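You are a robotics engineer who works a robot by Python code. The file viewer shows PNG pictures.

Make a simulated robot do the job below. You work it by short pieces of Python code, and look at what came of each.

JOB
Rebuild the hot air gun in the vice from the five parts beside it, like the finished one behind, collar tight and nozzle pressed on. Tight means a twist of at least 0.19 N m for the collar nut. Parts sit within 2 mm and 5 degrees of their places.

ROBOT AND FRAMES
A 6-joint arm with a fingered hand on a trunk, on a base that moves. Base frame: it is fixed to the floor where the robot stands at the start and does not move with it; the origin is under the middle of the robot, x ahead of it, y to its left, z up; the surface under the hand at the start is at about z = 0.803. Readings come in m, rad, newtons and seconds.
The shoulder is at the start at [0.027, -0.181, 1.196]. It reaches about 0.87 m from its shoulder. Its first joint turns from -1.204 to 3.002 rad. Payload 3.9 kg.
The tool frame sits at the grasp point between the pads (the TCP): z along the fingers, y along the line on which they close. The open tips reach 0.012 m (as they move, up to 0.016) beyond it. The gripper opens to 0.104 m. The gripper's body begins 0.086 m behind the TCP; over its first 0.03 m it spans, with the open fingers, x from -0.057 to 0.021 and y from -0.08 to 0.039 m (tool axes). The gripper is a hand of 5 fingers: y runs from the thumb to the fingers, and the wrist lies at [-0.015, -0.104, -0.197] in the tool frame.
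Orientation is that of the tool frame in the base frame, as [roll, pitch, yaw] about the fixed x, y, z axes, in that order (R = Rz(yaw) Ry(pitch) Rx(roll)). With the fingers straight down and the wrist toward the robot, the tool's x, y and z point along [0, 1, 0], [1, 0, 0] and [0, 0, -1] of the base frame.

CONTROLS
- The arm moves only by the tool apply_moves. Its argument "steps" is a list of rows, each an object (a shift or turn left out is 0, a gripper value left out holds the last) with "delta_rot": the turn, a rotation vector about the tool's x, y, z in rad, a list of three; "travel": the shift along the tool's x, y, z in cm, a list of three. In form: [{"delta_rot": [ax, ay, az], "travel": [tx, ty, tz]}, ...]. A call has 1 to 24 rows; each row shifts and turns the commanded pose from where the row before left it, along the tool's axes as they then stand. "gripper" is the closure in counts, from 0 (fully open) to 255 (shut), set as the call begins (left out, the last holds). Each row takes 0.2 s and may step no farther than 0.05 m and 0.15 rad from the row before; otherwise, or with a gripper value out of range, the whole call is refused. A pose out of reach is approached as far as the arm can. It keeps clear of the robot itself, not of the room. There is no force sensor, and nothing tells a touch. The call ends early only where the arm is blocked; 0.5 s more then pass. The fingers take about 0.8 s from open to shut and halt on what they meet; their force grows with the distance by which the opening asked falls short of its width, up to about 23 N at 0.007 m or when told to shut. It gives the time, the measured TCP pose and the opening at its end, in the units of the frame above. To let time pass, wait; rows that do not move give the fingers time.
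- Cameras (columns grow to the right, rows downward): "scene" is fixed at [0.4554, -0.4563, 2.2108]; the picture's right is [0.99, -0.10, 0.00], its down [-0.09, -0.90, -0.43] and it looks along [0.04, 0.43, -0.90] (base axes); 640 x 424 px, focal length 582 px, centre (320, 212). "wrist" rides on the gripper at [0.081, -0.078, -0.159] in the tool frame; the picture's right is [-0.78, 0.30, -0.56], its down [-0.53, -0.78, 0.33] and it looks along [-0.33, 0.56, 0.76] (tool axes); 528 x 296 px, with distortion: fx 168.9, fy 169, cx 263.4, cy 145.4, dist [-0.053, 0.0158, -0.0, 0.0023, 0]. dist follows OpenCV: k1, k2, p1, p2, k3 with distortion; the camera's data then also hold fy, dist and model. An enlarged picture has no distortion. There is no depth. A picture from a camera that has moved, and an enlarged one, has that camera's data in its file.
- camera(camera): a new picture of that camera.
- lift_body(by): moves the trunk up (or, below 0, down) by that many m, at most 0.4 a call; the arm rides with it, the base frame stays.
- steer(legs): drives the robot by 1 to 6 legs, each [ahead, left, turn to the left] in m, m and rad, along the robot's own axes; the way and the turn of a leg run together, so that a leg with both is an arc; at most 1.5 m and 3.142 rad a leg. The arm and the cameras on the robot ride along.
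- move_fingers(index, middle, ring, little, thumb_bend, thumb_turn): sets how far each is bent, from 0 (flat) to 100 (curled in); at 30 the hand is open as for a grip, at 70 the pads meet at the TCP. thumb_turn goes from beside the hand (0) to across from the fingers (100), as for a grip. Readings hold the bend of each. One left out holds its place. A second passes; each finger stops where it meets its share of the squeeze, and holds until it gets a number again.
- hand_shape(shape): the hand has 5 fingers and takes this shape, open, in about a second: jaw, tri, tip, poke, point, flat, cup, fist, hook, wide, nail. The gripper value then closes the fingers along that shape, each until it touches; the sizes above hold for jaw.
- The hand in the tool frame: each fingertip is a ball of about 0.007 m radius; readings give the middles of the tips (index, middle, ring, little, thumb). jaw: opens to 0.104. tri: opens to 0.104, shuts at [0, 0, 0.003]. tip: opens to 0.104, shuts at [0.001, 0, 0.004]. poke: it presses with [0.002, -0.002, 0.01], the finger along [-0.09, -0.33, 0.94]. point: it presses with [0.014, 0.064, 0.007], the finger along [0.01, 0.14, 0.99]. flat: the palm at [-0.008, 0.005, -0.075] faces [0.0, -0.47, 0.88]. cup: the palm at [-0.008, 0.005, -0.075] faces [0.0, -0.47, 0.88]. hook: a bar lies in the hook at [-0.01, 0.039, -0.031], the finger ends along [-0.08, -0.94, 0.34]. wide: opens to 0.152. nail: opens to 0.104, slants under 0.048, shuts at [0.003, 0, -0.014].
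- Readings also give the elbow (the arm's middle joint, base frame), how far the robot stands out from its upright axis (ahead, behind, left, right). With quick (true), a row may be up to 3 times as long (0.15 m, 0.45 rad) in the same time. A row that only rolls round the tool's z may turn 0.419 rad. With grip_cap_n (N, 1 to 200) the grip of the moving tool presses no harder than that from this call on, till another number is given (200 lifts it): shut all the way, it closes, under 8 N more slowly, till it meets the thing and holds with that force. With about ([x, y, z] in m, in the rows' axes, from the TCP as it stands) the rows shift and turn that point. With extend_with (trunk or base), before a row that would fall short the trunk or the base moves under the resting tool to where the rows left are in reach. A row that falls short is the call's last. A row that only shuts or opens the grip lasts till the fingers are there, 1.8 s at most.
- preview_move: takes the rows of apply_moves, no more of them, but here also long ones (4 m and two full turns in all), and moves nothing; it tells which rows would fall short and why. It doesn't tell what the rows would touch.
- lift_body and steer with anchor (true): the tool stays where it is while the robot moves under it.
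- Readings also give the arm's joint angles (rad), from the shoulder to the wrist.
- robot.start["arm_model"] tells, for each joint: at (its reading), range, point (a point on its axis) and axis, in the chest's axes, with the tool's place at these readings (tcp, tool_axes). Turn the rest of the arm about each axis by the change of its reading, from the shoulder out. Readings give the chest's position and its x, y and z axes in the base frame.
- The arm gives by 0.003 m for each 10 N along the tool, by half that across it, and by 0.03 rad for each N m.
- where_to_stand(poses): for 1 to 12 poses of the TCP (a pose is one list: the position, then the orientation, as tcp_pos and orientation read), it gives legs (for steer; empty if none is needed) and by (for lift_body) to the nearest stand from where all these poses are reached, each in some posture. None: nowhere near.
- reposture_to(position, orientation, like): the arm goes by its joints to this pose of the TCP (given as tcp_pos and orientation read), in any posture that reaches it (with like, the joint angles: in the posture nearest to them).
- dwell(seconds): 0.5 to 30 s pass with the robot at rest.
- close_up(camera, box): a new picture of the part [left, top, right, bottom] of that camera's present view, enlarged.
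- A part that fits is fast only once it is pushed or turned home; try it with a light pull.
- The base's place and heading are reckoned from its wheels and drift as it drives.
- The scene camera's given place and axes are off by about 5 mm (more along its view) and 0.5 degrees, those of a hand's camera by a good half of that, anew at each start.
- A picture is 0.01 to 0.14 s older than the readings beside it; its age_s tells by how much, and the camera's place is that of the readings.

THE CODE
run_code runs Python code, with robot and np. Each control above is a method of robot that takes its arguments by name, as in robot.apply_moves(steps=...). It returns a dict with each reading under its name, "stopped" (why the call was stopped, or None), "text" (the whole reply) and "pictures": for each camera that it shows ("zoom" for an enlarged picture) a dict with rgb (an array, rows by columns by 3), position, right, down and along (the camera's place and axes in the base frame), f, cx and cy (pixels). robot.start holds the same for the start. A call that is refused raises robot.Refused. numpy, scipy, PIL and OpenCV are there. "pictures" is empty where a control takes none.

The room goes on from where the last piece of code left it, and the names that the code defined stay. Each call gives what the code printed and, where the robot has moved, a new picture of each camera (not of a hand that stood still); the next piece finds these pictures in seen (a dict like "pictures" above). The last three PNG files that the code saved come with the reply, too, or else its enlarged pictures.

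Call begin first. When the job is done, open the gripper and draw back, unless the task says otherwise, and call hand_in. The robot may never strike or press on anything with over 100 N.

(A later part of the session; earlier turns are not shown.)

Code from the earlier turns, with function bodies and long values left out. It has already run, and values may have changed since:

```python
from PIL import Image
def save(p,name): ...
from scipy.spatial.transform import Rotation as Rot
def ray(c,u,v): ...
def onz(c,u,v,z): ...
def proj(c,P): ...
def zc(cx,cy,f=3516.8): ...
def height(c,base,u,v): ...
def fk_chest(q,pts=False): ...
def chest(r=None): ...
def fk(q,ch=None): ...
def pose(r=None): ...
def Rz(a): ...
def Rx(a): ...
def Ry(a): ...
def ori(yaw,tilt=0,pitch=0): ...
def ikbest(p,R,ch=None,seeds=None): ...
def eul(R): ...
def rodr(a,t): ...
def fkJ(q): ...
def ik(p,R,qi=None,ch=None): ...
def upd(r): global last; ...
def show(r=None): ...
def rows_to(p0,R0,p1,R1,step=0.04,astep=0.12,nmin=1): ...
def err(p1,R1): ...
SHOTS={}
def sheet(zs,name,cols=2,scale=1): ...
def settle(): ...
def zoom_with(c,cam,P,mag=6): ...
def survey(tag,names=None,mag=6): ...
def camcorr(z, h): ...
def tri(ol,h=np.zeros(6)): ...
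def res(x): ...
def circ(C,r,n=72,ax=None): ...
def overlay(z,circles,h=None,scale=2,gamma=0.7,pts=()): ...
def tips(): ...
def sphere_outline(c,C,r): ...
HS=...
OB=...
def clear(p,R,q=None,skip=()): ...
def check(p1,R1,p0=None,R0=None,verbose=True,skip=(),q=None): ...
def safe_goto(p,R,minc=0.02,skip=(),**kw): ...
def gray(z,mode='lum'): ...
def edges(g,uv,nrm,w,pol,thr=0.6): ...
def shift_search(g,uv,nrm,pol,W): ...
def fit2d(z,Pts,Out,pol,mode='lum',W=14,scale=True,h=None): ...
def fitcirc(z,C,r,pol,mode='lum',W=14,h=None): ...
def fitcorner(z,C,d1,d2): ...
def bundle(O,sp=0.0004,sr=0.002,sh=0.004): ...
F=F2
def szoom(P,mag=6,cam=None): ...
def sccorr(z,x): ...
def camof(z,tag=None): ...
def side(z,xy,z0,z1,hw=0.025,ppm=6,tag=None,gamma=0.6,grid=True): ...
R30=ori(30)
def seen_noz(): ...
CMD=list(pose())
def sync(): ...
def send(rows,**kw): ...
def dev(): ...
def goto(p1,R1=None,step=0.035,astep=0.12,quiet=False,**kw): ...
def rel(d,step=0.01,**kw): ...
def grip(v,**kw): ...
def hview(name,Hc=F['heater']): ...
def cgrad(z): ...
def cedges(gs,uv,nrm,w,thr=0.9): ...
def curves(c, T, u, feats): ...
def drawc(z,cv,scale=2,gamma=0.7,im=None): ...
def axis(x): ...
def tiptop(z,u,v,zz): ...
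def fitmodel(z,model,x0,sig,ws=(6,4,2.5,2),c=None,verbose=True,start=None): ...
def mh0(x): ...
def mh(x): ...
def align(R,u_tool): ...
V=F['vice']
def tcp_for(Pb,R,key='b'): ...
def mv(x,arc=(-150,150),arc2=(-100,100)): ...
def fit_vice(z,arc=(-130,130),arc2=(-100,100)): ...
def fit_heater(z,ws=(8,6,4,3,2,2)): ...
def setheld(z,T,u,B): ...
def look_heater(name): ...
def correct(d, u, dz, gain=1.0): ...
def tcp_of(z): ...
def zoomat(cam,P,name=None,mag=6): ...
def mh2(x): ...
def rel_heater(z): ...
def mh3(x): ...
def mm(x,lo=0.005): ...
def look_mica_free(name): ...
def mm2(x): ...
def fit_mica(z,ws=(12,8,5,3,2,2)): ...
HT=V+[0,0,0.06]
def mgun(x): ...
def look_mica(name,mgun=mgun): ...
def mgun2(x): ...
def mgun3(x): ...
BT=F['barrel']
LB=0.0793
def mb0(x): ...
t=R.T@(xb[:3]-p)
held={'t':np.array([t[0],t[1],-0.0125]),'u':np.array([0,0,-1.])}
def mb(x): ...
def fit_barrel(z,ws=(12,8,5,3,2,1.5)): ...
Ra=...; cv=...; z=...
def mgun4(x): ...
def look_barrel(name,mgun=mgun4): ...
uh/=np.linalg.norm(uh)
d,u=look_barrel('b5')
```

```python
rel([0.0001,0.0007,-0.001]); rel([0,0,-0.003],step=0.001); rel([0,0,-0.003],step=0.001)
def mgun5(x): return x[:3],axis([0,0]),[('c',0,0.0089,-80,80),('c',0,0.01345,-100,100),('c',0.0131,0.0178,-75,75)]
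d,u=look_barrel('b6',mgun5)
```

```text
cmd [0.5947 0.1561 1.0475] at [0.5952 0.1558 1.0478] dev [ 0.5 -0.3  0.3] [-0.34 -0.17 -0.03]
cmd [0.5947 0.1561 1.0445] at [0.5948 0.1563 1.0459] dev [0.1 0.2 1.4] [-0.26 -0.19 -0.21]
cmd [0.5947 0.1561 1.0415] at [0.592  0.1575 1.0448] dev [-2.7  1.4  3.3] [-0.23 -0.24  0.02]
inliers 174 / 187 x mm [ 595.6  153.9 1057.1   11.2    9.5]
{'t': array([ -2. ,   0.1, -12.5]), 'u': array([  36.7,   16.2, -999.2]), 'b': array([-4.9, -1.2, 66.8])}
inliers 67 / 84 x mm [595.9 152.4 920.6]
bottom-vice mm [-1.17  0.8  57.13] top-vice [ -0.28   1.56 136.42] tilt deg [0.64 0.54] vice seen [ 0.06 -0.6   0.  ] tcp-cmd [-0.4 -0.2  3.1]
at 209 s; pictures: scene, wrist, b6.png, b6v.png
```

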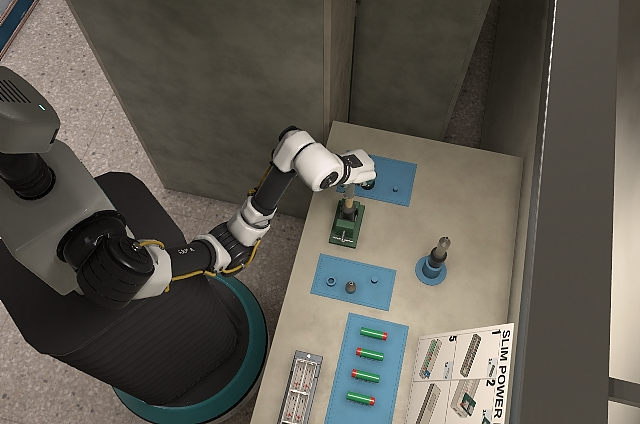

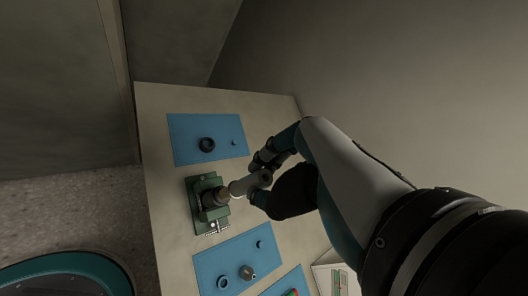

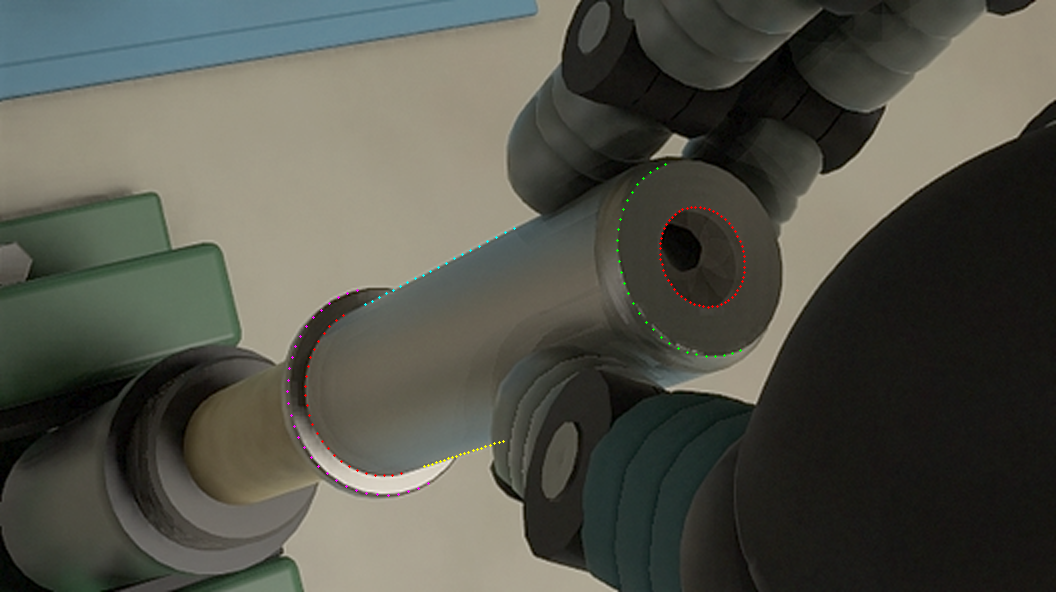

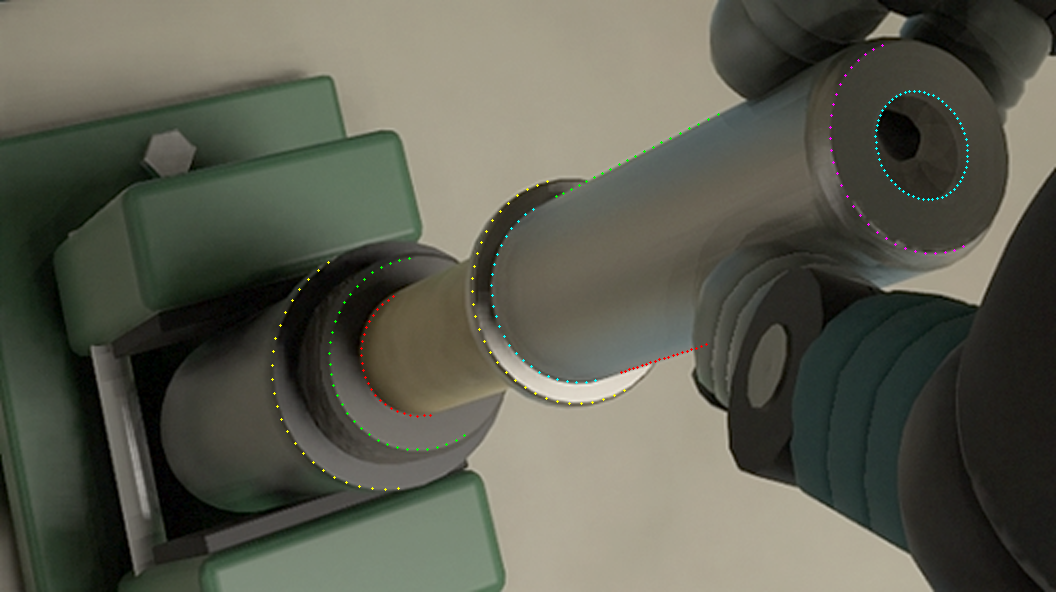

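```python
rel([0,0,0.0025],step=0.002); rel([0.0011,-0.0009,0]); d,u=look_barrel('b7',mgun5)
rel([0,0,-0.003],step=0.001); d,u=look_barrel('b8',mgun5)
```

```text
cmd [0.5947 0.1561 1.044 ] at [0.5947 0.1571 1.0448] dev [-0.   1.   0.8] [-0.29 -0.14  0.03]
cmd [0.5958 0.1552 1.044 ] at [0.5948 0.1555 1.0466] dev [-1.   0.3  2.6] [-0.29 -0.14 -0.09]
inliers 164 / 187 x mm [ 597.2  153.9 1057.1   23.6   -9.7]
{'t': array([ -2.5,  -0.1, -12.5]), 'u': array([  15.3,   16.7, -999.7]), 'b': array([-3.7, -1.4, 66.8])}
inliers 65 / 84 x mm [596.1 154.  920.6]
bottom-vice mm [-0.77  0.7  57.18] top-vice [  1.1   -0.07 136.46] tilt deg [ 1.35 -0.56] vice seen [ 0.35  1.03 -0.  ] tcp-cmd [0.1 1.3 0.6]
cmd [0.5958 0.1552 1.041 ] at [0.5949 0.1554 1.0416] dev [-0.9  0.2  0.6] [-0.29 -0.14 -0.09]
inliers 164 / 187 x mm [ 596.3  154.1 1055.9   12.1    1.5]
{'t': array([ -2.3,  -0.2, -12.5]), 'u': array([  29.4,   12. , -999.5]), 'b': array([-4.6, -1.1, 66.8])}
inliers 68 / 84 x mm [595.7 153.4 920.6]
bottom-vice mm [-0.4   0.61 56.02] top-vice [  0.56   0.72 135.32] tilt deg [0.69 0.08] vice seen [-0.06  0.46  0.  ] tcp-cmd [-0.7  1.4  2.5]
at 211 s; pictures: scene, wrist, b7v.png, b8.png, b8v.png
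```

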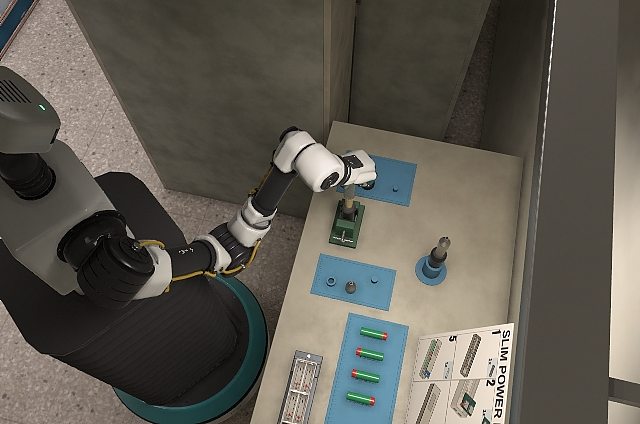

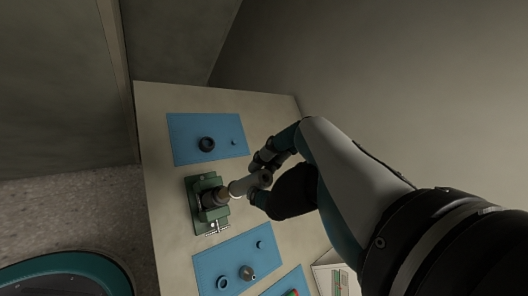

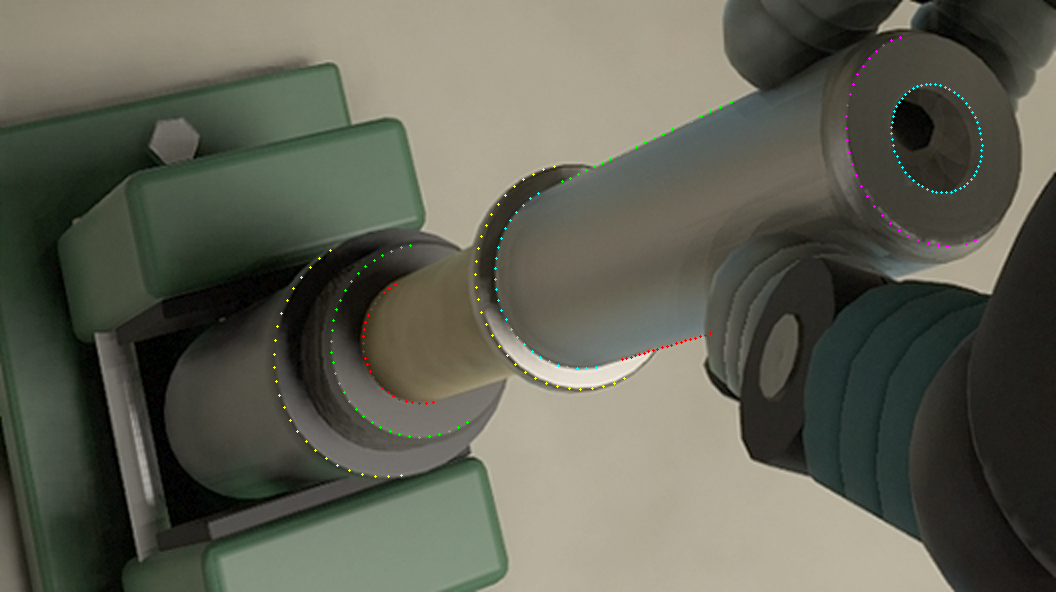

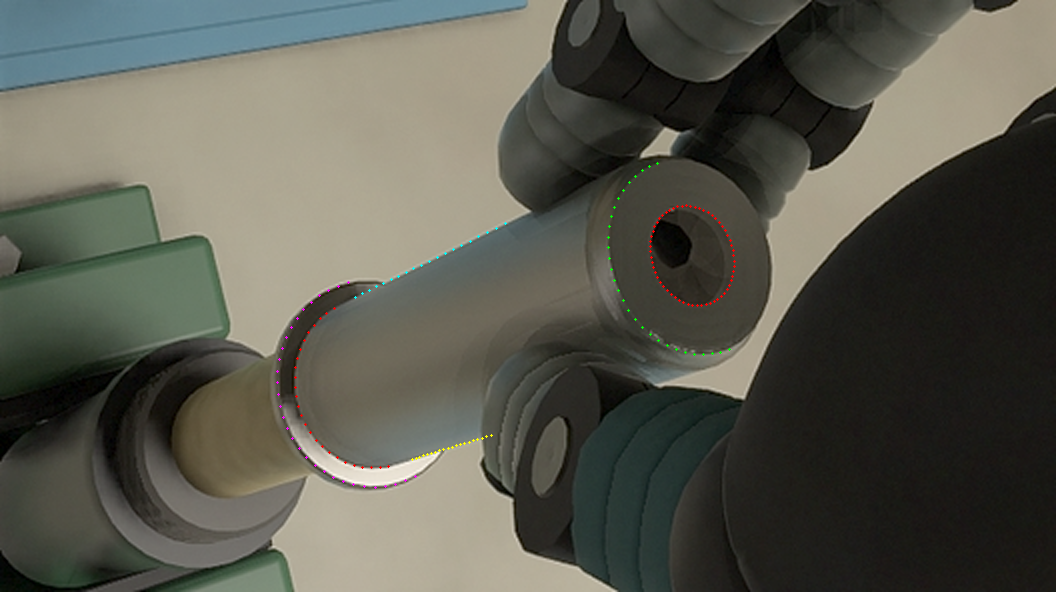

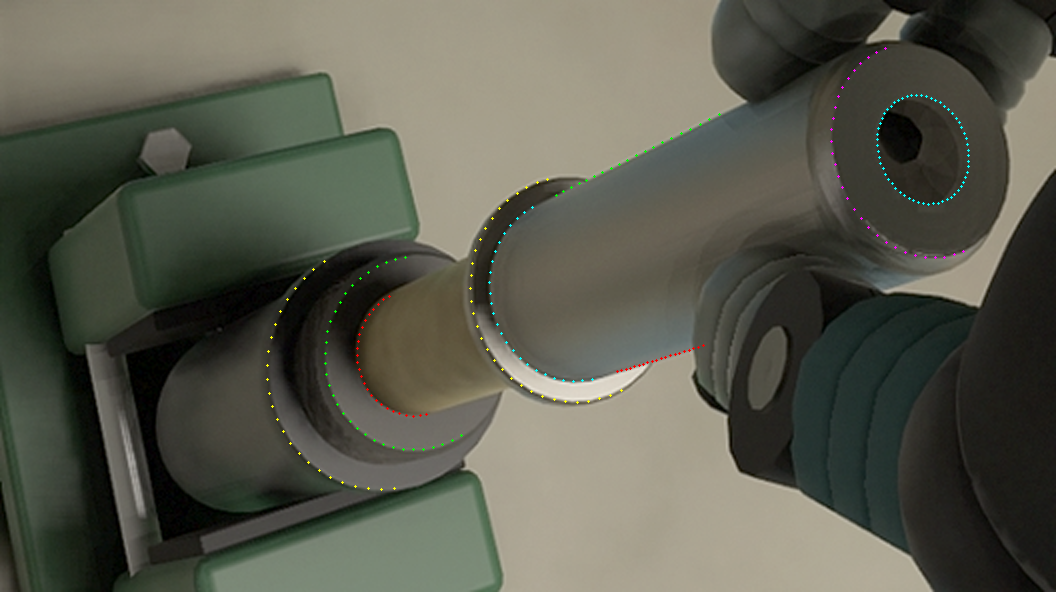

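```python
for i in range(3):
    rel([0,0,-0.002],step=0.001)
    if dev()[0][2]>3: break
d,u=look_barrel('b9',mgun5)
```

```text
cmd [0.5958 0.1552 1.039 ] at [0.5945 0.1561 1.0405] dev [-1.3  0.9  1.5] [-0.29 -0.14 -0.09]
cmd [0.5958 0.1552 1.037 ] at [0.5944 0.1565 1.0392] dev [-1.4  1.3  2.2] [-0.29 -0.14 -0.09]
cmd [0.5958 0.1552 1.035 ] at [0.594  0.1555 1.0366] dev [-1.8  0.3  1.6] [-0.29 -0.14 -0.09]
inliers 169 / 187 x mm [ 595.7  152.2 1048.8    7.8    1.7]
{'t': array([ -2.3,  -0.2, -12.5]), 'u': array([  30.4,    8.5, -999.5]), 'b': array([-4.7, -0.9, 66.8])}
inliers 63 / 84 x mm [595.2 151.7 920.6]
bottom-vice mm [-0.12  0.41 48.84] top-vice [  0.5    0.55 128.14] tilt deg [0.45 0.1 ] vice seen [-0.6  -1.26 -0.  ] tcp-cmd [-1.3 -0.5  1.3]
at 214 s; pictures: scene, wrist, b9.png, b9v.png
```

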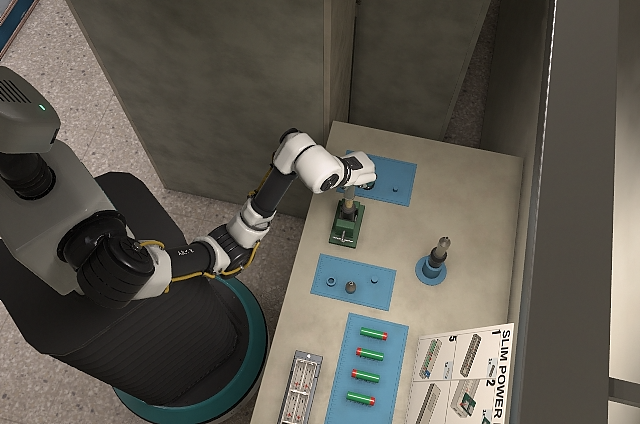

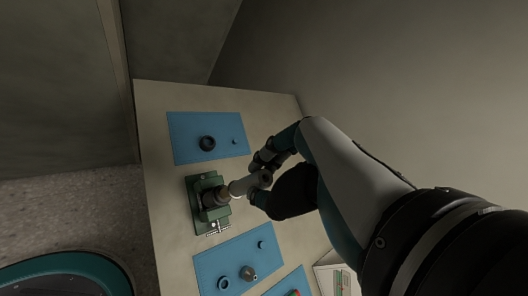

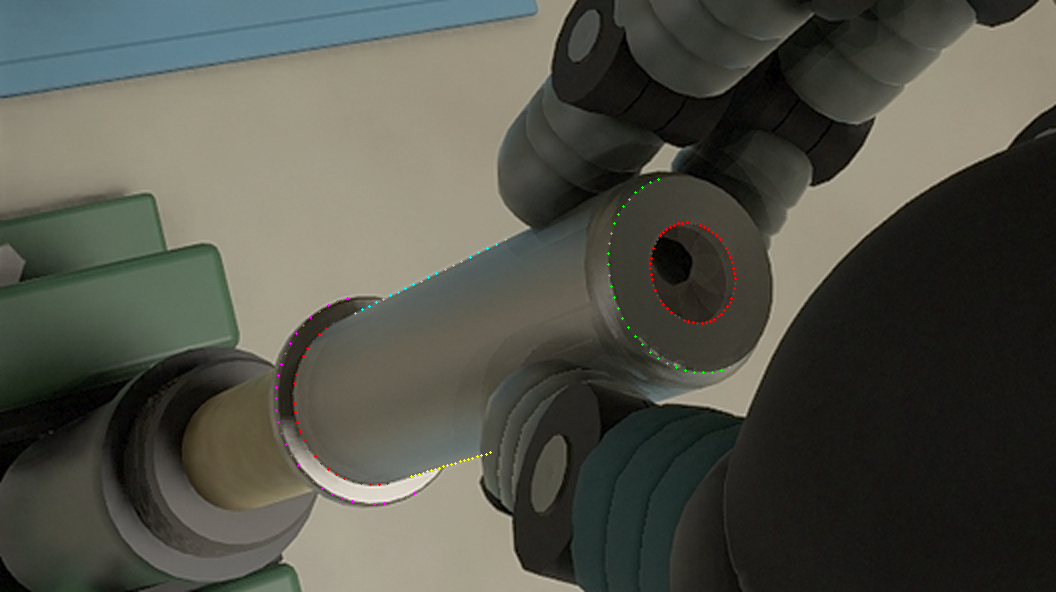

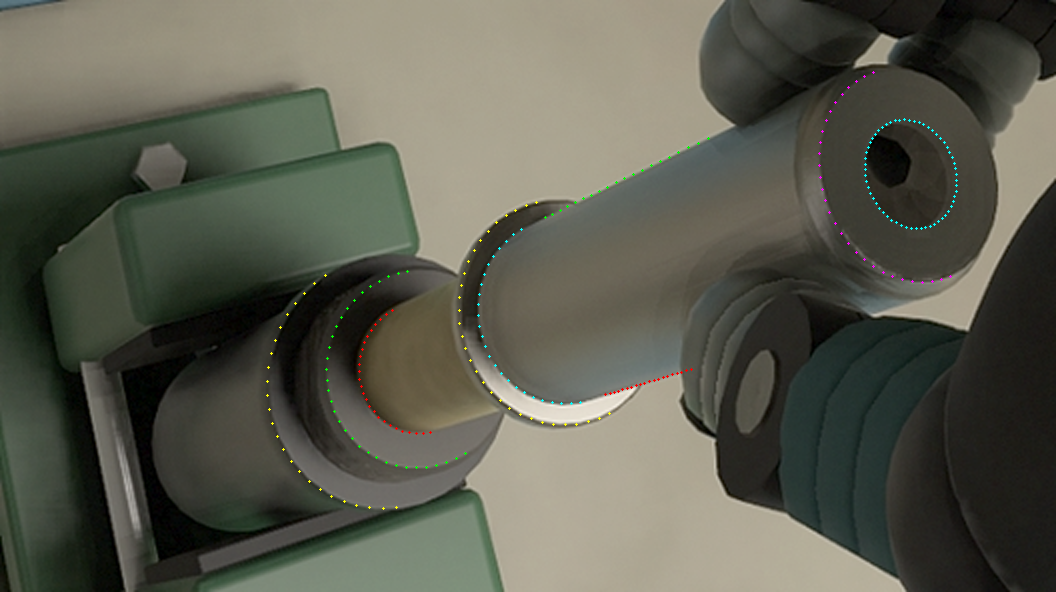

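```python
rel([-0.0003,-0.0003,0])
for i in range(4):
    rel([0,0,-0.011],step=0.003)
    if dev()[0][2]>4: break
else:
    for i in range(4):
        rel([0,0,-0.002],step=0.001)
        if dev()[0][2]>3.3: break
def mgun6(x): return x[:3],axis([0,0]),[('c',0.0131,0.0178,-95,95),('l',0.025,0.045,0.016,1),('l',0.025,0.045,0.016,-1)]
d,u=look_barrel('b10',mgun6)
```

```text
cmd [0.5955 0.1549 1.035 ] at [0.594  0.1555 1.0367] dev [-1.5  0.6  1.7] [-0.29 -0.14 -0.09]
cmd [0.5955 0.1549 1.024 ] at [0.5951 0.1554 1.0254] dev [-0.4  0.5  1.4] [-0.29 -0.14 -0.09]
cmd [0.5955 0.1549 1.013 ] at [0.5928 0.1565 1.0137] dev [-2.7  1.6  0.7] [-0.32 -0.09  0.03]
cmd [0.5955 0.1549 1.002 ] at [0.5946 0.1559 1.0045] dev [-0.9  1.   2.5] [ 0.27 -0.08 -0.1 ]
cmd [0.5955 0.1549 0.991 ] at [0.5954 0.1551 0.9917] dev [-0.1  0.2  0.7] [ 0.27 -0.08 -0.1 ]
cmd [0.5955 0.1549 0.989 ] at [0.5936 0.1564 0.9902] dev [-1.9  1.5  1.2] [ 0.27 -0.08 -0.1 ]
cmd [0.5955 0.1549 0.987 ] at [0.5951 0.1568 0.9871] dev [-0.4  1.9  0.1] [ 0.27 -0.08 -0.1 ]
cmd [0.5955 0.1549 0.985 ] at [0.5947 0.1562 0.986 ] dev [-0.8  1.3  1. ] [ 0.17 -0.01  0.02]
cmd [0.5955 0.1549 0.983 ] at [0.5947 0.1561 0.9854] dev [-0.8  1.2  2.4] [ 0.23 -0.24 -0.05]
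inliers 159 / 187 x mm [595.9 154.4 998.4  -7.7   0.7]
{'t': array([ -2.4,  -0.4, -12.5]), 'u': array([  47. ,    0.1, -998.9]), 'b': array([-6.1, -0.5, 66.7])}
inliers 47 / 71 x mm [595.9 153.4 920.6]
bottom-vice mm [ 0.62  0.98 -1.58] top-vice [ 0.01  1.04 77.72] tilt deg [-0.44  0.04] vice seen [0.13 0.45 0.01] tcp-cmd [-0.6  2.3  2.9]
at 223 s; pictures: scene, wrist, b10.png, b10v.png
```

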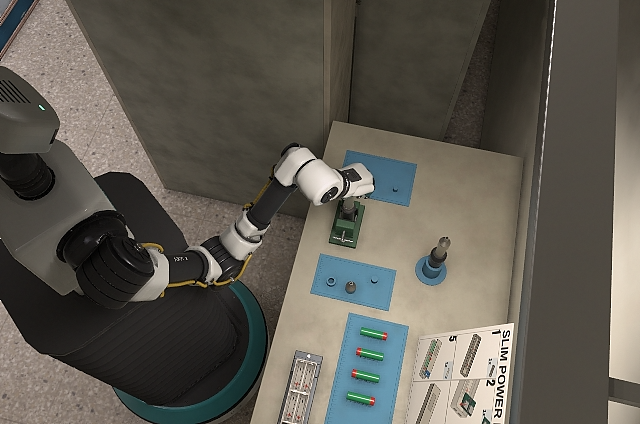

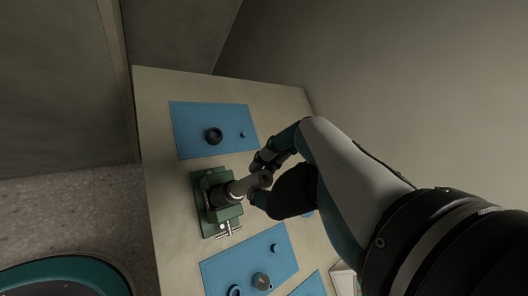

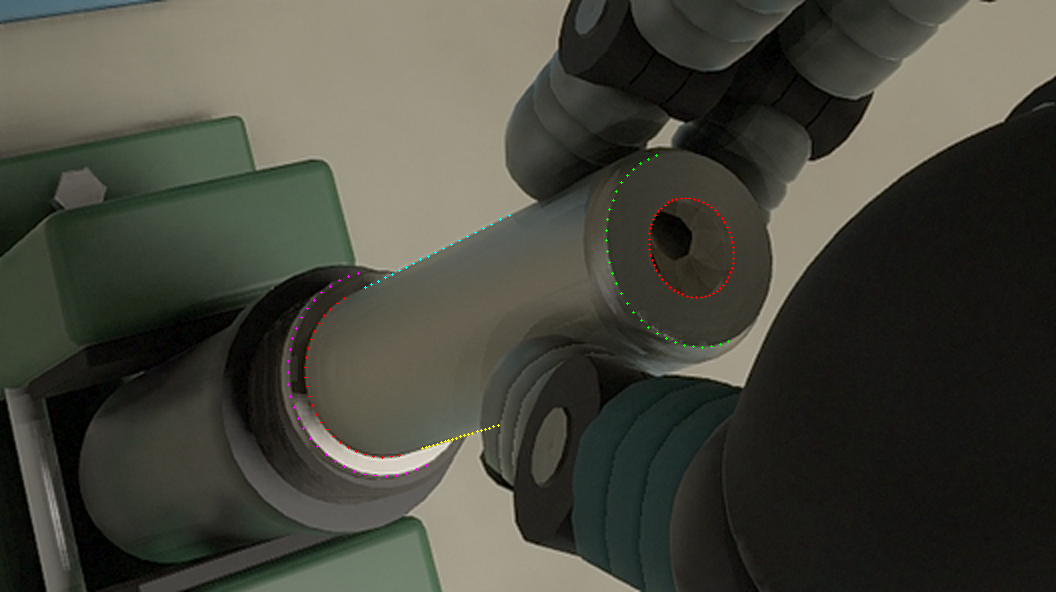

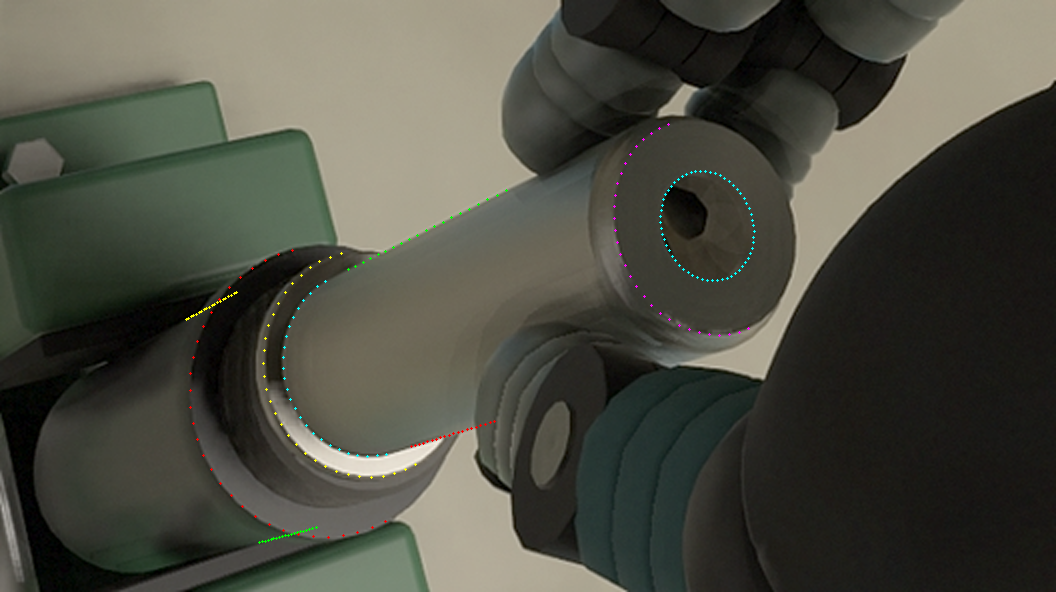

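```python
rel([0,0,0.0015]); grip(140)
goto(CMD[0]+[0,0,0.05],None,step=0.01)
z=zoomat('wrist',V+[0,0,0.035],name='b11',mag=5)
Vs,cvv=fitmodel(z,mgun6,V,[.003,.003,.0002],ws=(8,5,3,2))
x,cv=fitmodel(z,mb,list(Vs+[0,0,LB])+[0,0],[.002,.002,.0003,.02,.02],ws=(8,5,3,2)); print((x[:3]-Vs)*1000,np.degrees(x[3:]))
Image.fromarray(drawc(z,cv+cvv)).save('a.png')
OB['gun']=([V[0],V[1]],0.011,1.0)
CT=F['collar']
def preview(p1,R1):
    rv=Rot.from_matrix(CMD[1].T@R1).as_rotvec()
    r=robot.preview_move(steps=[{'delta_rot':rv.tolist(),'travel':(100*CMD[1].T@(np.array(p1)-CMD[0])).tolist()}]); return r['text']
for tilt in [0,15,30]:
    for yaw in [-45,-30,-15,0]:
        Rr=ori(yaw,tilt); pc=np.r_[CT[:2],0.817]
        q,e=ik(pc,Rr); print(tilt,yaw,q.round(2),round(e,4),clear(pc,Rr,q,('collar',)),sorted([(round(clear(pc,Rr,q,[k for k in OB if k!=n])[0],3),n) for n in ['gun']]))
print(preview(np.r_[CT[:2],0.817],ori(-15,0)))
```

```text
cmd [0.5955 0.1549 0.9845] at [0.5943 0.156  0.9856] dev [-1.2  1.1  1.1] [ 0.3 -0.  -0.1]
opening 0.0481 [[9.1, 31.3, 4.1], [-8.5, 31.4, 4.0], [-0.1, -32.3, 3.2]]
cmd [0.5955 0.1549 1.0345] at [0.5938 0.157  1.0355] dev [-1.7  2.1  1. ] [ 0.3 -0.  -0.1]
inliers 43 / 71 x mm [594.5 154.2 920.6]
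inliers 163 / 187 x mm [593.6 155.2 999.9  -7.4  -1.6]
[-0.8762  0.9853 79.231 ] [-0.4233 -0.0934]
0 -45 [ 1.28 -0.24  0.    0.03 -0.83 -1.06  2.09] 0.0218 (np.float64(-0.004000000000000115), 'table') [(np.float64(-0.004), 'gun')]
0 -30 [ 1.06 -0.23  0.    0.03 -0.87 -1.07  1.72] 0.0018 (np.float64(-0.004000000000000115), 'table') [(np.float64(-0.004), 'gun')]
0 -15 [ 0.81 -0.23  0.    0.54 -0.79 -1.07  1.26] 0.0001 (np.float64(-0.004000000000000115), 'table') [(np.float64(-0.004), 'gun')]
0 0 [ 0.71 -0.21  0.    0.74 -0.66 -0.99  0.9 ] 0.0 (np.float64(-0.004000000000000115), 'table') [(np.float64(-0.004), 'gun')]
15 -45 [ 0.81 -0.25  0.    0.47 -0.9  -1.16  1.93] 0.0002 (np.float64(-0.004000000000000115), 'table') [(np.float64(-0.004), 'gun')]
15 -30 [ 0.68 -0.23  0.    0.73 -0.82 -1.05  1.58] 0.0002 (np.float64(-0.004000000000000115), 'table') [(np.float64(-0.004), 'gun')]
15 -15 [ 0.61 -0.2   0.    0.88 -0.64 -0.96  1.22] 0.0 (np.float64(-0.004000000000000115), 'table') [(np.float64(-0.004), 'gun')]
15 0 [ 0.59 -0.16  0.    0.98 -0.39 -0.91  0.84] 0.0 (np.float64(-0.012094012437059758), 'gun') [(np.float64(-0.012), 'gun')]
30 -45 [ 0.59 -0.25  0.    0.77 -1.   -0.99  2.04] 0.0 (np.float64(-0.01981159254697722), 'viceb') [(np.float64(-0.009), 'gun')]
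30 -30 [ 0.51 -0.22  0.    0.95 -0.79 -0.85  1.66] 0.0 (np.float64(-0.02100985530587802), 'viceb') [(np.float64(-0.009), 'gun')]
30 -15 [ 0.48 -0.16  0.    1.06 -0.48 -0.78  1.24] 0.0001 (np.float64(-0.01863995284329291), 'viceb') [(np.float64(-0.009), 'gun')]
30 0 [ 0.49 -0.09  0.    1.11 -0.11 -0.79  0.8 ] 0.0 (np.float64(-0.038296009185161975), 'gun') [(np.float64(-0.038), 'gun')]
every row is in reach
fingertips at the last pose, as now bent (base frame): [[0.699, 0.27, 0.814], [0.694, 0.252, 0.814], [0.653, 0.247, 0.873], [0.649, 0.236, 0.88], [0.636, 0.277, 0.816]]
at 226 s; pictures: scene, wrist, a.png
```

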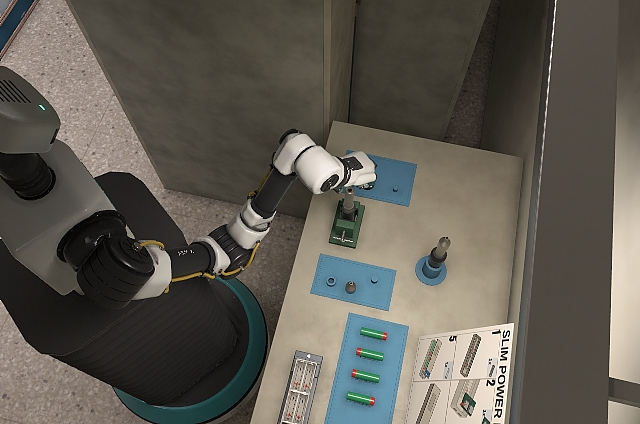

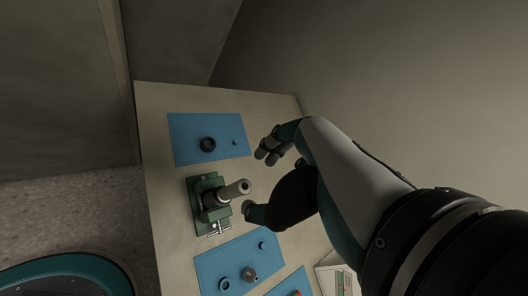

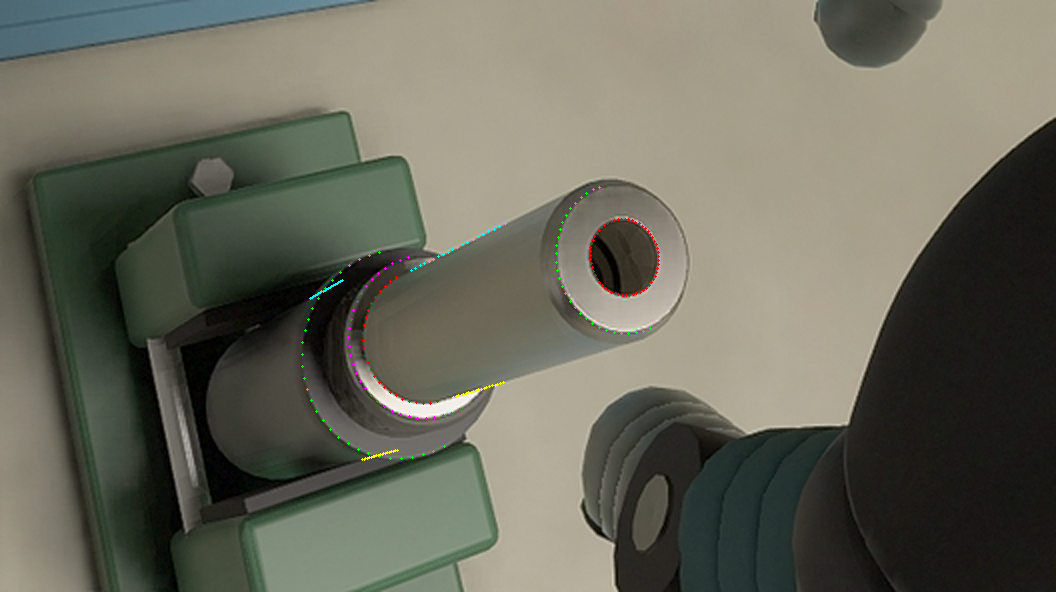

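```python
def clear_all(p,R,q=None):
    S=[(p+R@np.array(c),r,'h%d'%i) for i,(c,r) in enumerate(HS)]
    if q is not None:
        cp,cR=chest(); P_=fkJ(q)[3]; el=cp+cR@P_[2]; wr=cp+cR@P_[4]
        S+=[(el+(wr-el)*s,0.055,'f%.1f'%s) for s in np.linspace(0,0.9,10)]
    out={}
    for n,(xy,ro,zt) in OB.items():
        out[n]=min((round(float(np.hypot(max(np.linalg.norm(c[:2]-xy)-ro,0),max(c[2]-zt,0))-r),3),k) for c,r,k in S)
    return out
Rc=ori(-10); pc=np.r_[CT[:2],0.817]
for z_ in [0.817,0.86,0.92,0.98,1.04]:
    q,e=ik(np.r_[CT[:2],z_],Rc); print(z_,q.round(2),round(e,4),clear_all(np.r_[CT[:2],z_],Rc,q))
CMD[0]=CMD[0]+np.array([-1,1,1])/1000
if safe_goto([0.655,0.25,1.04],Rc,minc=0.01):
    safe_goto(pc+[0,0,0.09],Rc,skip=('collar',),step=0.025)
```

```text
0.817 [ 0.77 -0.22  0.    0.62 -0.75 -1.04  1.14] 0.0 {'model': (0.185, 'h2'), 'vice': (0.048, 'h6'), 'viceb': (0.027, 'h5'), 'nozzle': (0.234, 'h5'), 'collar': (0.01, 'h3'), 'gun': (0.052, 'f0.9')}
0.86 [ 0.75 -0.24  0.    0.79 -0.72 -1.17  1.03] 0.0 {'model': (0.185, 'h2'), 'vice': (0.059, 'h5'), 'viceb': (0.052, 'h4'), 'nozzle': (0.248, 'h5'), 'collar': (0.036, 'h0'), 'gun': (0.054, 'h6')}
0.92 [ 0.77 -0.26  0.    0.96 -0.69 -1.32  0.92] 0.0001 {'model': (0.185, 'h2'), 'vice': (0.092, 'h4'), 'viceb': (0.07, 'h1'), 'nozzle': (0.263, 'h2'), 'collar': (0.086, 'h0'), 'gun': (0.062, 'h5')}
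0.98 [ 0.83 -0.27  0.    1.06 -0.68 -1.46  0.84] 0.0 {'model': (0.185, 'h2'), 'vice': (0.109, 'h1'), 'viceb': (0.116, 'h1'), 'nozzle': (0.287, 'h2'), 'collar': (0.142, 'h0'), 'gun': (0.087, 'h5')}
1.04 [ 0.91 -0.28  0.    1.11 -0.68 -1.57  0.77] 0.0 {'model': (0.188, 'h2'), 'vice': (0.148, 'h1'), 'viceb': (0.17, 'h1'), 'nozzle': (0.321, 'h2'), 'collar': (0.201, 'h0'), 'gun': (0.109, 'h1')}
ik [ 0.85 -0.29  0.    1.23 -0.69 -1.61  0.72] err 0.0 clear 0.037 gun dq 0.08
cmd [0.655 0.25  1.04 ] at [0.6552 0.2517 1.0413] dev [0.2 1.7 1.3] [ 0.1  -0.11 -0.07]
ik [ 0.76 -0.26  0.    0.94 -0.7  -1.3   0.93] err 0.0002 clear 0.059 gun dq 0.04
cmd [0.6672 0.2674 0.907 ] at [0.6671 0.2689 0.9074] dev [-0.1  1.5  0.4] [ 0.12  0.01 -0.02]
at 230 s; pictures: scene, wrist
```

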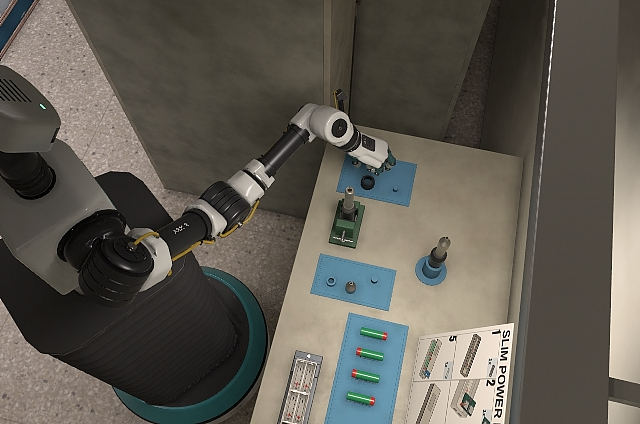

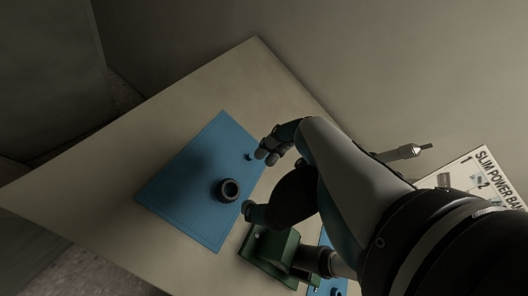

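```python
grip(105)
CMD[0]=CMD[0]+np.array([0,1,0.5])/1000
G=np.array([-0.001,-0.0004,0]); pc=np.r_[CT[:2],0.817]-Rc@G
goto(pc+[0,0,0.035],Rc,step=0.015)
def mc0(x): return x[:3],axis([0,0]),[('c',0,x[3],-180,180),('c',0,x[4],-180,180),('c',0.008,0.0188,70,120),('c',0.008,0.0188,-120,-70),('c',x[5],x[6],-80,80)]
z=zoomat('wrist',CT-[0,0,0.01],name='c0'); x,cv=fitmodel(z,mc0,list(CT)+[0.0114,0.0143,0.0235,0.018],[.003,.003,.0002,.0005,.0005,.001,.0005],ws=(8,5,3,2)); Image.fromarray(drawc(z,cv,gamma=0.5)).save('a.png')
goto(pc+[0,0,0.01],Rc,step=0.008); goto(pc,Rc,step=0.004)
z=zoomat('wrist',CT-[0,0,0.01],name='c1'); xc,cv=fitmodel(z,mc0,list(CT)+list(x[3:]),[.003,.003,.0002,.0002,.0002,.0005,.0002],ws=(8,5,3,2)); Image.fromarray(drawc(z,cv,gamma=0.5)).save('b.png')
p,R=z['tcp']; t=R.T@(xc[:3]-p); print(t*1000)
```

```text
opening 0.0584 [[9.7, 37.7, 4.0], [-8.8, 38.5, 3.8], [-0.6, -38.0, 1.3]]
cmd [0.6678 0.2683 0.852 ] at [0.6688 0.2678 0.8508] dev [ 1.  -0.5 -1.2] [ 0.12  0.01 -0.02]
inliers 60 / 162 x mm [667.4 267.6 826.9  12.3  13.9  23.7  18.3]
cmd [0.6678 0.2683 0.827 ] at [0.6689 0.2677 0.8269] dev [ 1.1 -0.6 -0.1] [ 0.1  -0.11 -0.02]
cmd [0.6678 0.2683 0.817 ] at [0.6684 0.2693 0.8164] dev [ 0.6  1.  -0.6] [ 0.1  -0.11 -0.02]
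inliers 50 / 162 x mm [667.1 267.6 826.9  12.3  13.6  23.7  18.3]
[-0.7671 -1.3823 -9.273 ]
at 234 s; pictures: scene, wrist, a.png, b.png
```

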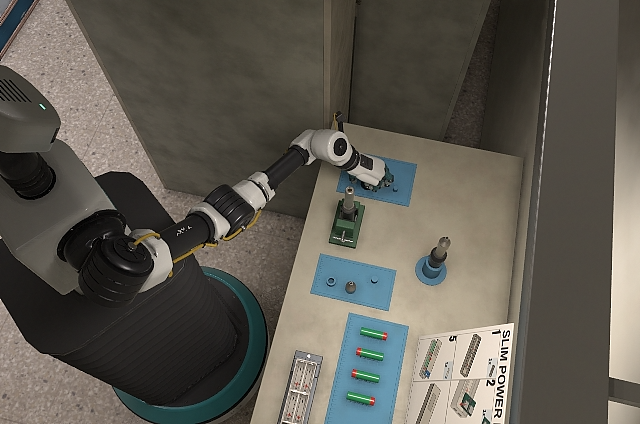

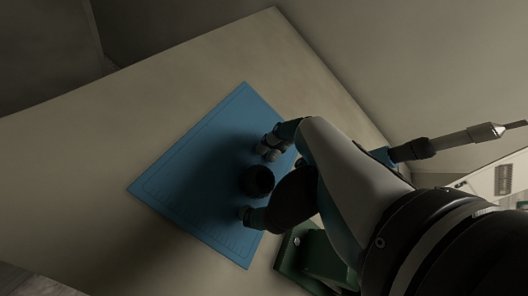

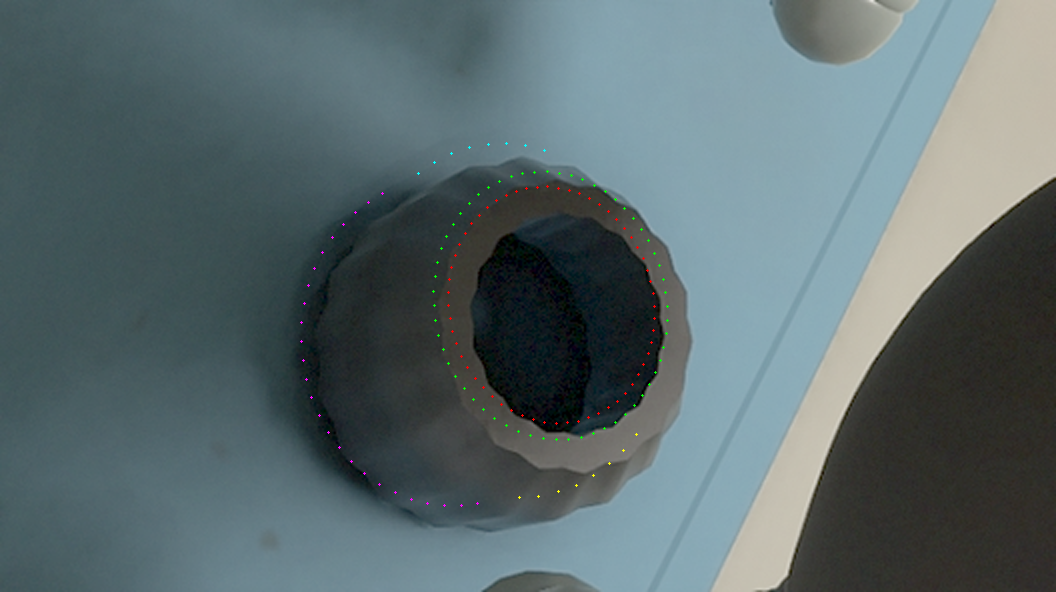

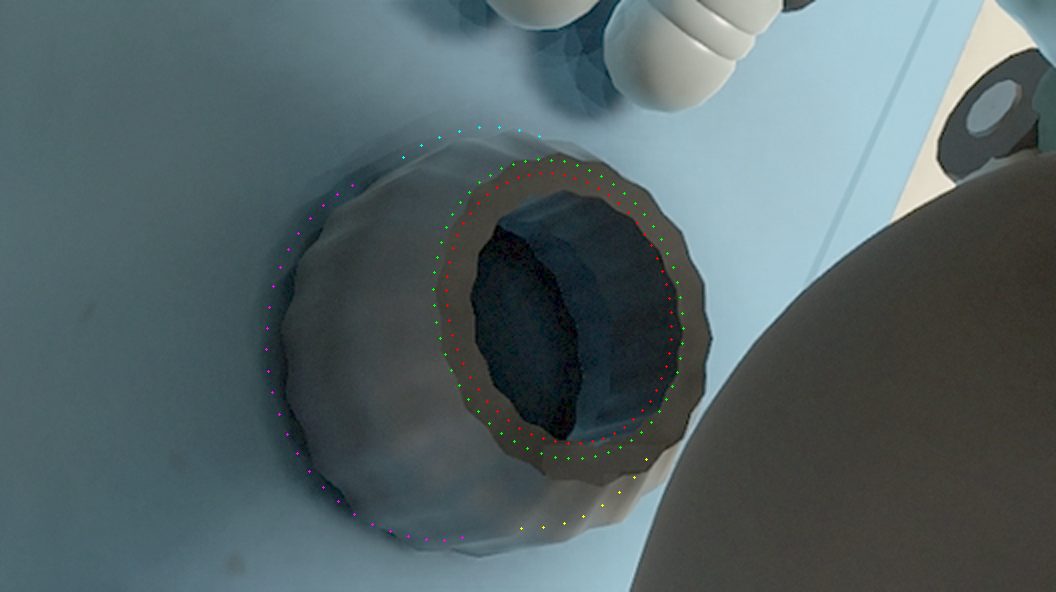

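```python
oc=[]
for t_ in 'abcdfhijklmo':
    k=t_+'_collar'
    if k in SHOTS:
        z=SHOTS[k]; x,cv=fitmodel(z,lambda x:(x[:3],axis([0,0]),[('c',0,x[3],-180,180),('c',0,x[4],-180,180)]),list(CT)+[0.0113,0.0146],[.002,.002,.0001,.0002,.0002],ws=(6,4,2),c=camof(z,t_)); oc.append((k,t_,x))
Mx=np.zeros((3,3));bx=np.zeros(3)
for k,t_,x in oc:
    o=camof(SHOTS[k],t_)['position']; d=x[:3]-o; d/=np.linalg.norm(d); Q=np.eye(3)-np.outer(d,d); Mx+=Q;bx+=Q@o
print(np.linalg.solve(Mx,bx))
z=SHOTS['c1']; T0=onz(camof(z),572/2,316/2,CT[2])
xc,cv=fitmodel(z,mc0,list(T0)+[0.0113,0.0146,0.0235,0.018],[.003,.003,.0002,.0002,.0002,.001,.0005],ws=(4,3,2)); Image.fromarray(drawc(z,cv,gamma=0.5)).save('b.png')
p,R=z['tcp']; t=R.T@(xc[:3]-p); print(t*1000,p-CMD[0])
```

```text
inliers 104 / 120 x mm [667.4 265.9 826.9  11.4  14.8]
inliers 80 / 120 x mm [667.5 266.  826.9  11.4  14.9]
inliers 111 / 120 x mm [667.4 265.8 826.9  11.3  14.8]
inliers 107 / 120 x mm [667.2 265.8 826.9  11.3  14.8]
inliers 98 / 120 x mm [667.5 265.9 826.9  11.4  14.9]
inliers 89 / 120 x mm [667.6 265.9 826.9  11.4  14.9]
inliers 91 / 120 x mm [667.3 266.  826.9  11.4  14.8]
inliers 100 / 120 x mm [667.4 265.8 826.9  11.4  14.8]
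inliers 96 / 120 x mm [667.6 265.9 826.9  11.4  14.8]
inliers 98 / 120 x mm [667.5 265.9 826.9  11.4  14.8]
inliers 85 / 120 x mm [667.2 266.  826.9  11.4  14.9]
inliers 95 / 120 x mm [667.5 265.8 826.9  11.4  14.8]
[0.6676 0.2661 0.8265]
inliers 98 / 162 x mm [666.8 265.7 826.9  11.4  14.9  23.6  18.4]
[-2.6787 -1.4137 -9.353 ] [ 0.0008 -0.0002  0.0006]
at 234 s; pictures: b.png
```

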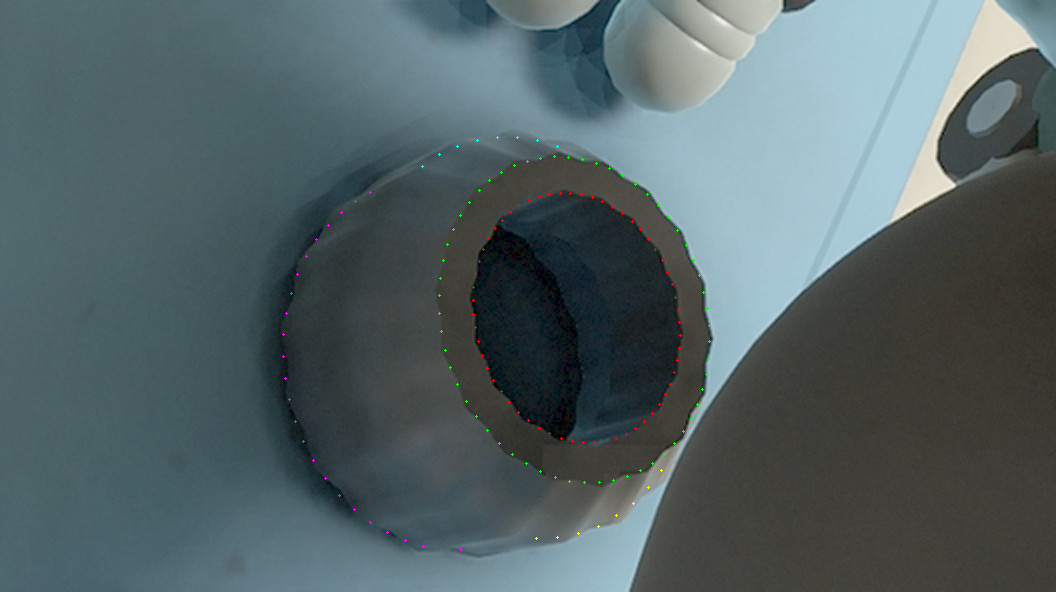

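```python
CT=np.array([0.6675,0.266,0.8266]); LC=0.0243
rel(CMD[1]@np.array([t[0]-G[0],t[1]-G[1],0]))
grip(255,grip_cap_n=5); upd(robot.dwell(seconds=0.7)); grip(255,grip_cap_n=12); upd(robot.dwell(seconds=0.5))
held={'t':np.array([G[0],G[1],-0.0095]),'u':np.array([0,0,-1.])}; held['b']=held['t']+[0,0,LC]
def mc(x): return x[:3],axis(x[3:5]),[('c',0,0.0114,-180,180),('c',0,0.01485,-180,180),('c',0.0236,0.0184,-55,25)]
def fit_collar(z,ws=(10,7,4,3,2),sig=0.03):
    p,R=z['tcp']; T0=p+R@held['t']; u0=R@held['u']; u0=u0/u0[2]; c=camof(z)
    # coarse shift from the dark hole
    f=fitcirc(z,T0,0.0114,1,W=16)
    st=onz(c,*f[0],T0[2]) if f else T0
    x,cv=fitmodel(z,mc,list(T0)+list(u0[:2]),[.003,.003,.0002,sig,sig],ws=(4,3,2,2),start=list(st)+list(u0[:2]))
    u=axis(x[3:5]); B=x[:3]-u*LC; zt=held['t'][2]; setheld(z,x[:3],u,B); print({k:(v*1000).round(1) for k,v in held.items()}); held['t'][2]=zt; return B,u,cv
z=zoomat('wrist',CT-[0,0,0.01],name='c2'); B,u,cv=fit_collar(z); Image.fromarray(drawc(z,cv,gamma=0.5)).save('a.png')
rel([0,0,0.025],step=0.005)
z=zoomat('wrist',CT+[0,0,0.015],name='c3'); B,u,cv=fit_collar(z); Image.fromarray(drawc(z,cv,gamma=0.5)).save('b.png')
```

```text
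cmd [0.6665 0.2668 0.817 ] at [0.6665 0.2661 0.8159] dev [ 0.  -0.7 -1.1] [ 0.12  0.01 -0.02]
opening 0.0314 [[9.4, 21.5, 4.8], [-9.4, 20.9, 3.9], [0.4, -26.4, 3.3]]
opening 0.031 [[8.7, 20.9, 3.9], [-8.3, 20.1, 4.3], [0.2, -25.1, 2.8]]
inliers 89 / 133 x mm [666.7 266.3 826.9 -12.7   8.5]
{'t': array([-0.8, -1.1, -9.5]), 'u': array([   7.9,  -12.6, -999.9]), 'b': array([-1. , -0.8, 14.8])}
cmd [0.6665 0.2668 0.842 ] at [0.6665 0.2659 0.8417] dev [ 0.  -0.9 -0.3] [ 0.12  0.01 -0.02]
inliers 46 / 133 x mm [665.8 262.4 850.4 -18.7  25.8]
{'t': array([-4. , -0.9, -9.5]), 'u': array([  23.1,  -22.2, -999.5]), 'b': array([-4.6, -0.3, 14.8])}
at 240 s; pictures: scene, wrist, a.png, b.png
```

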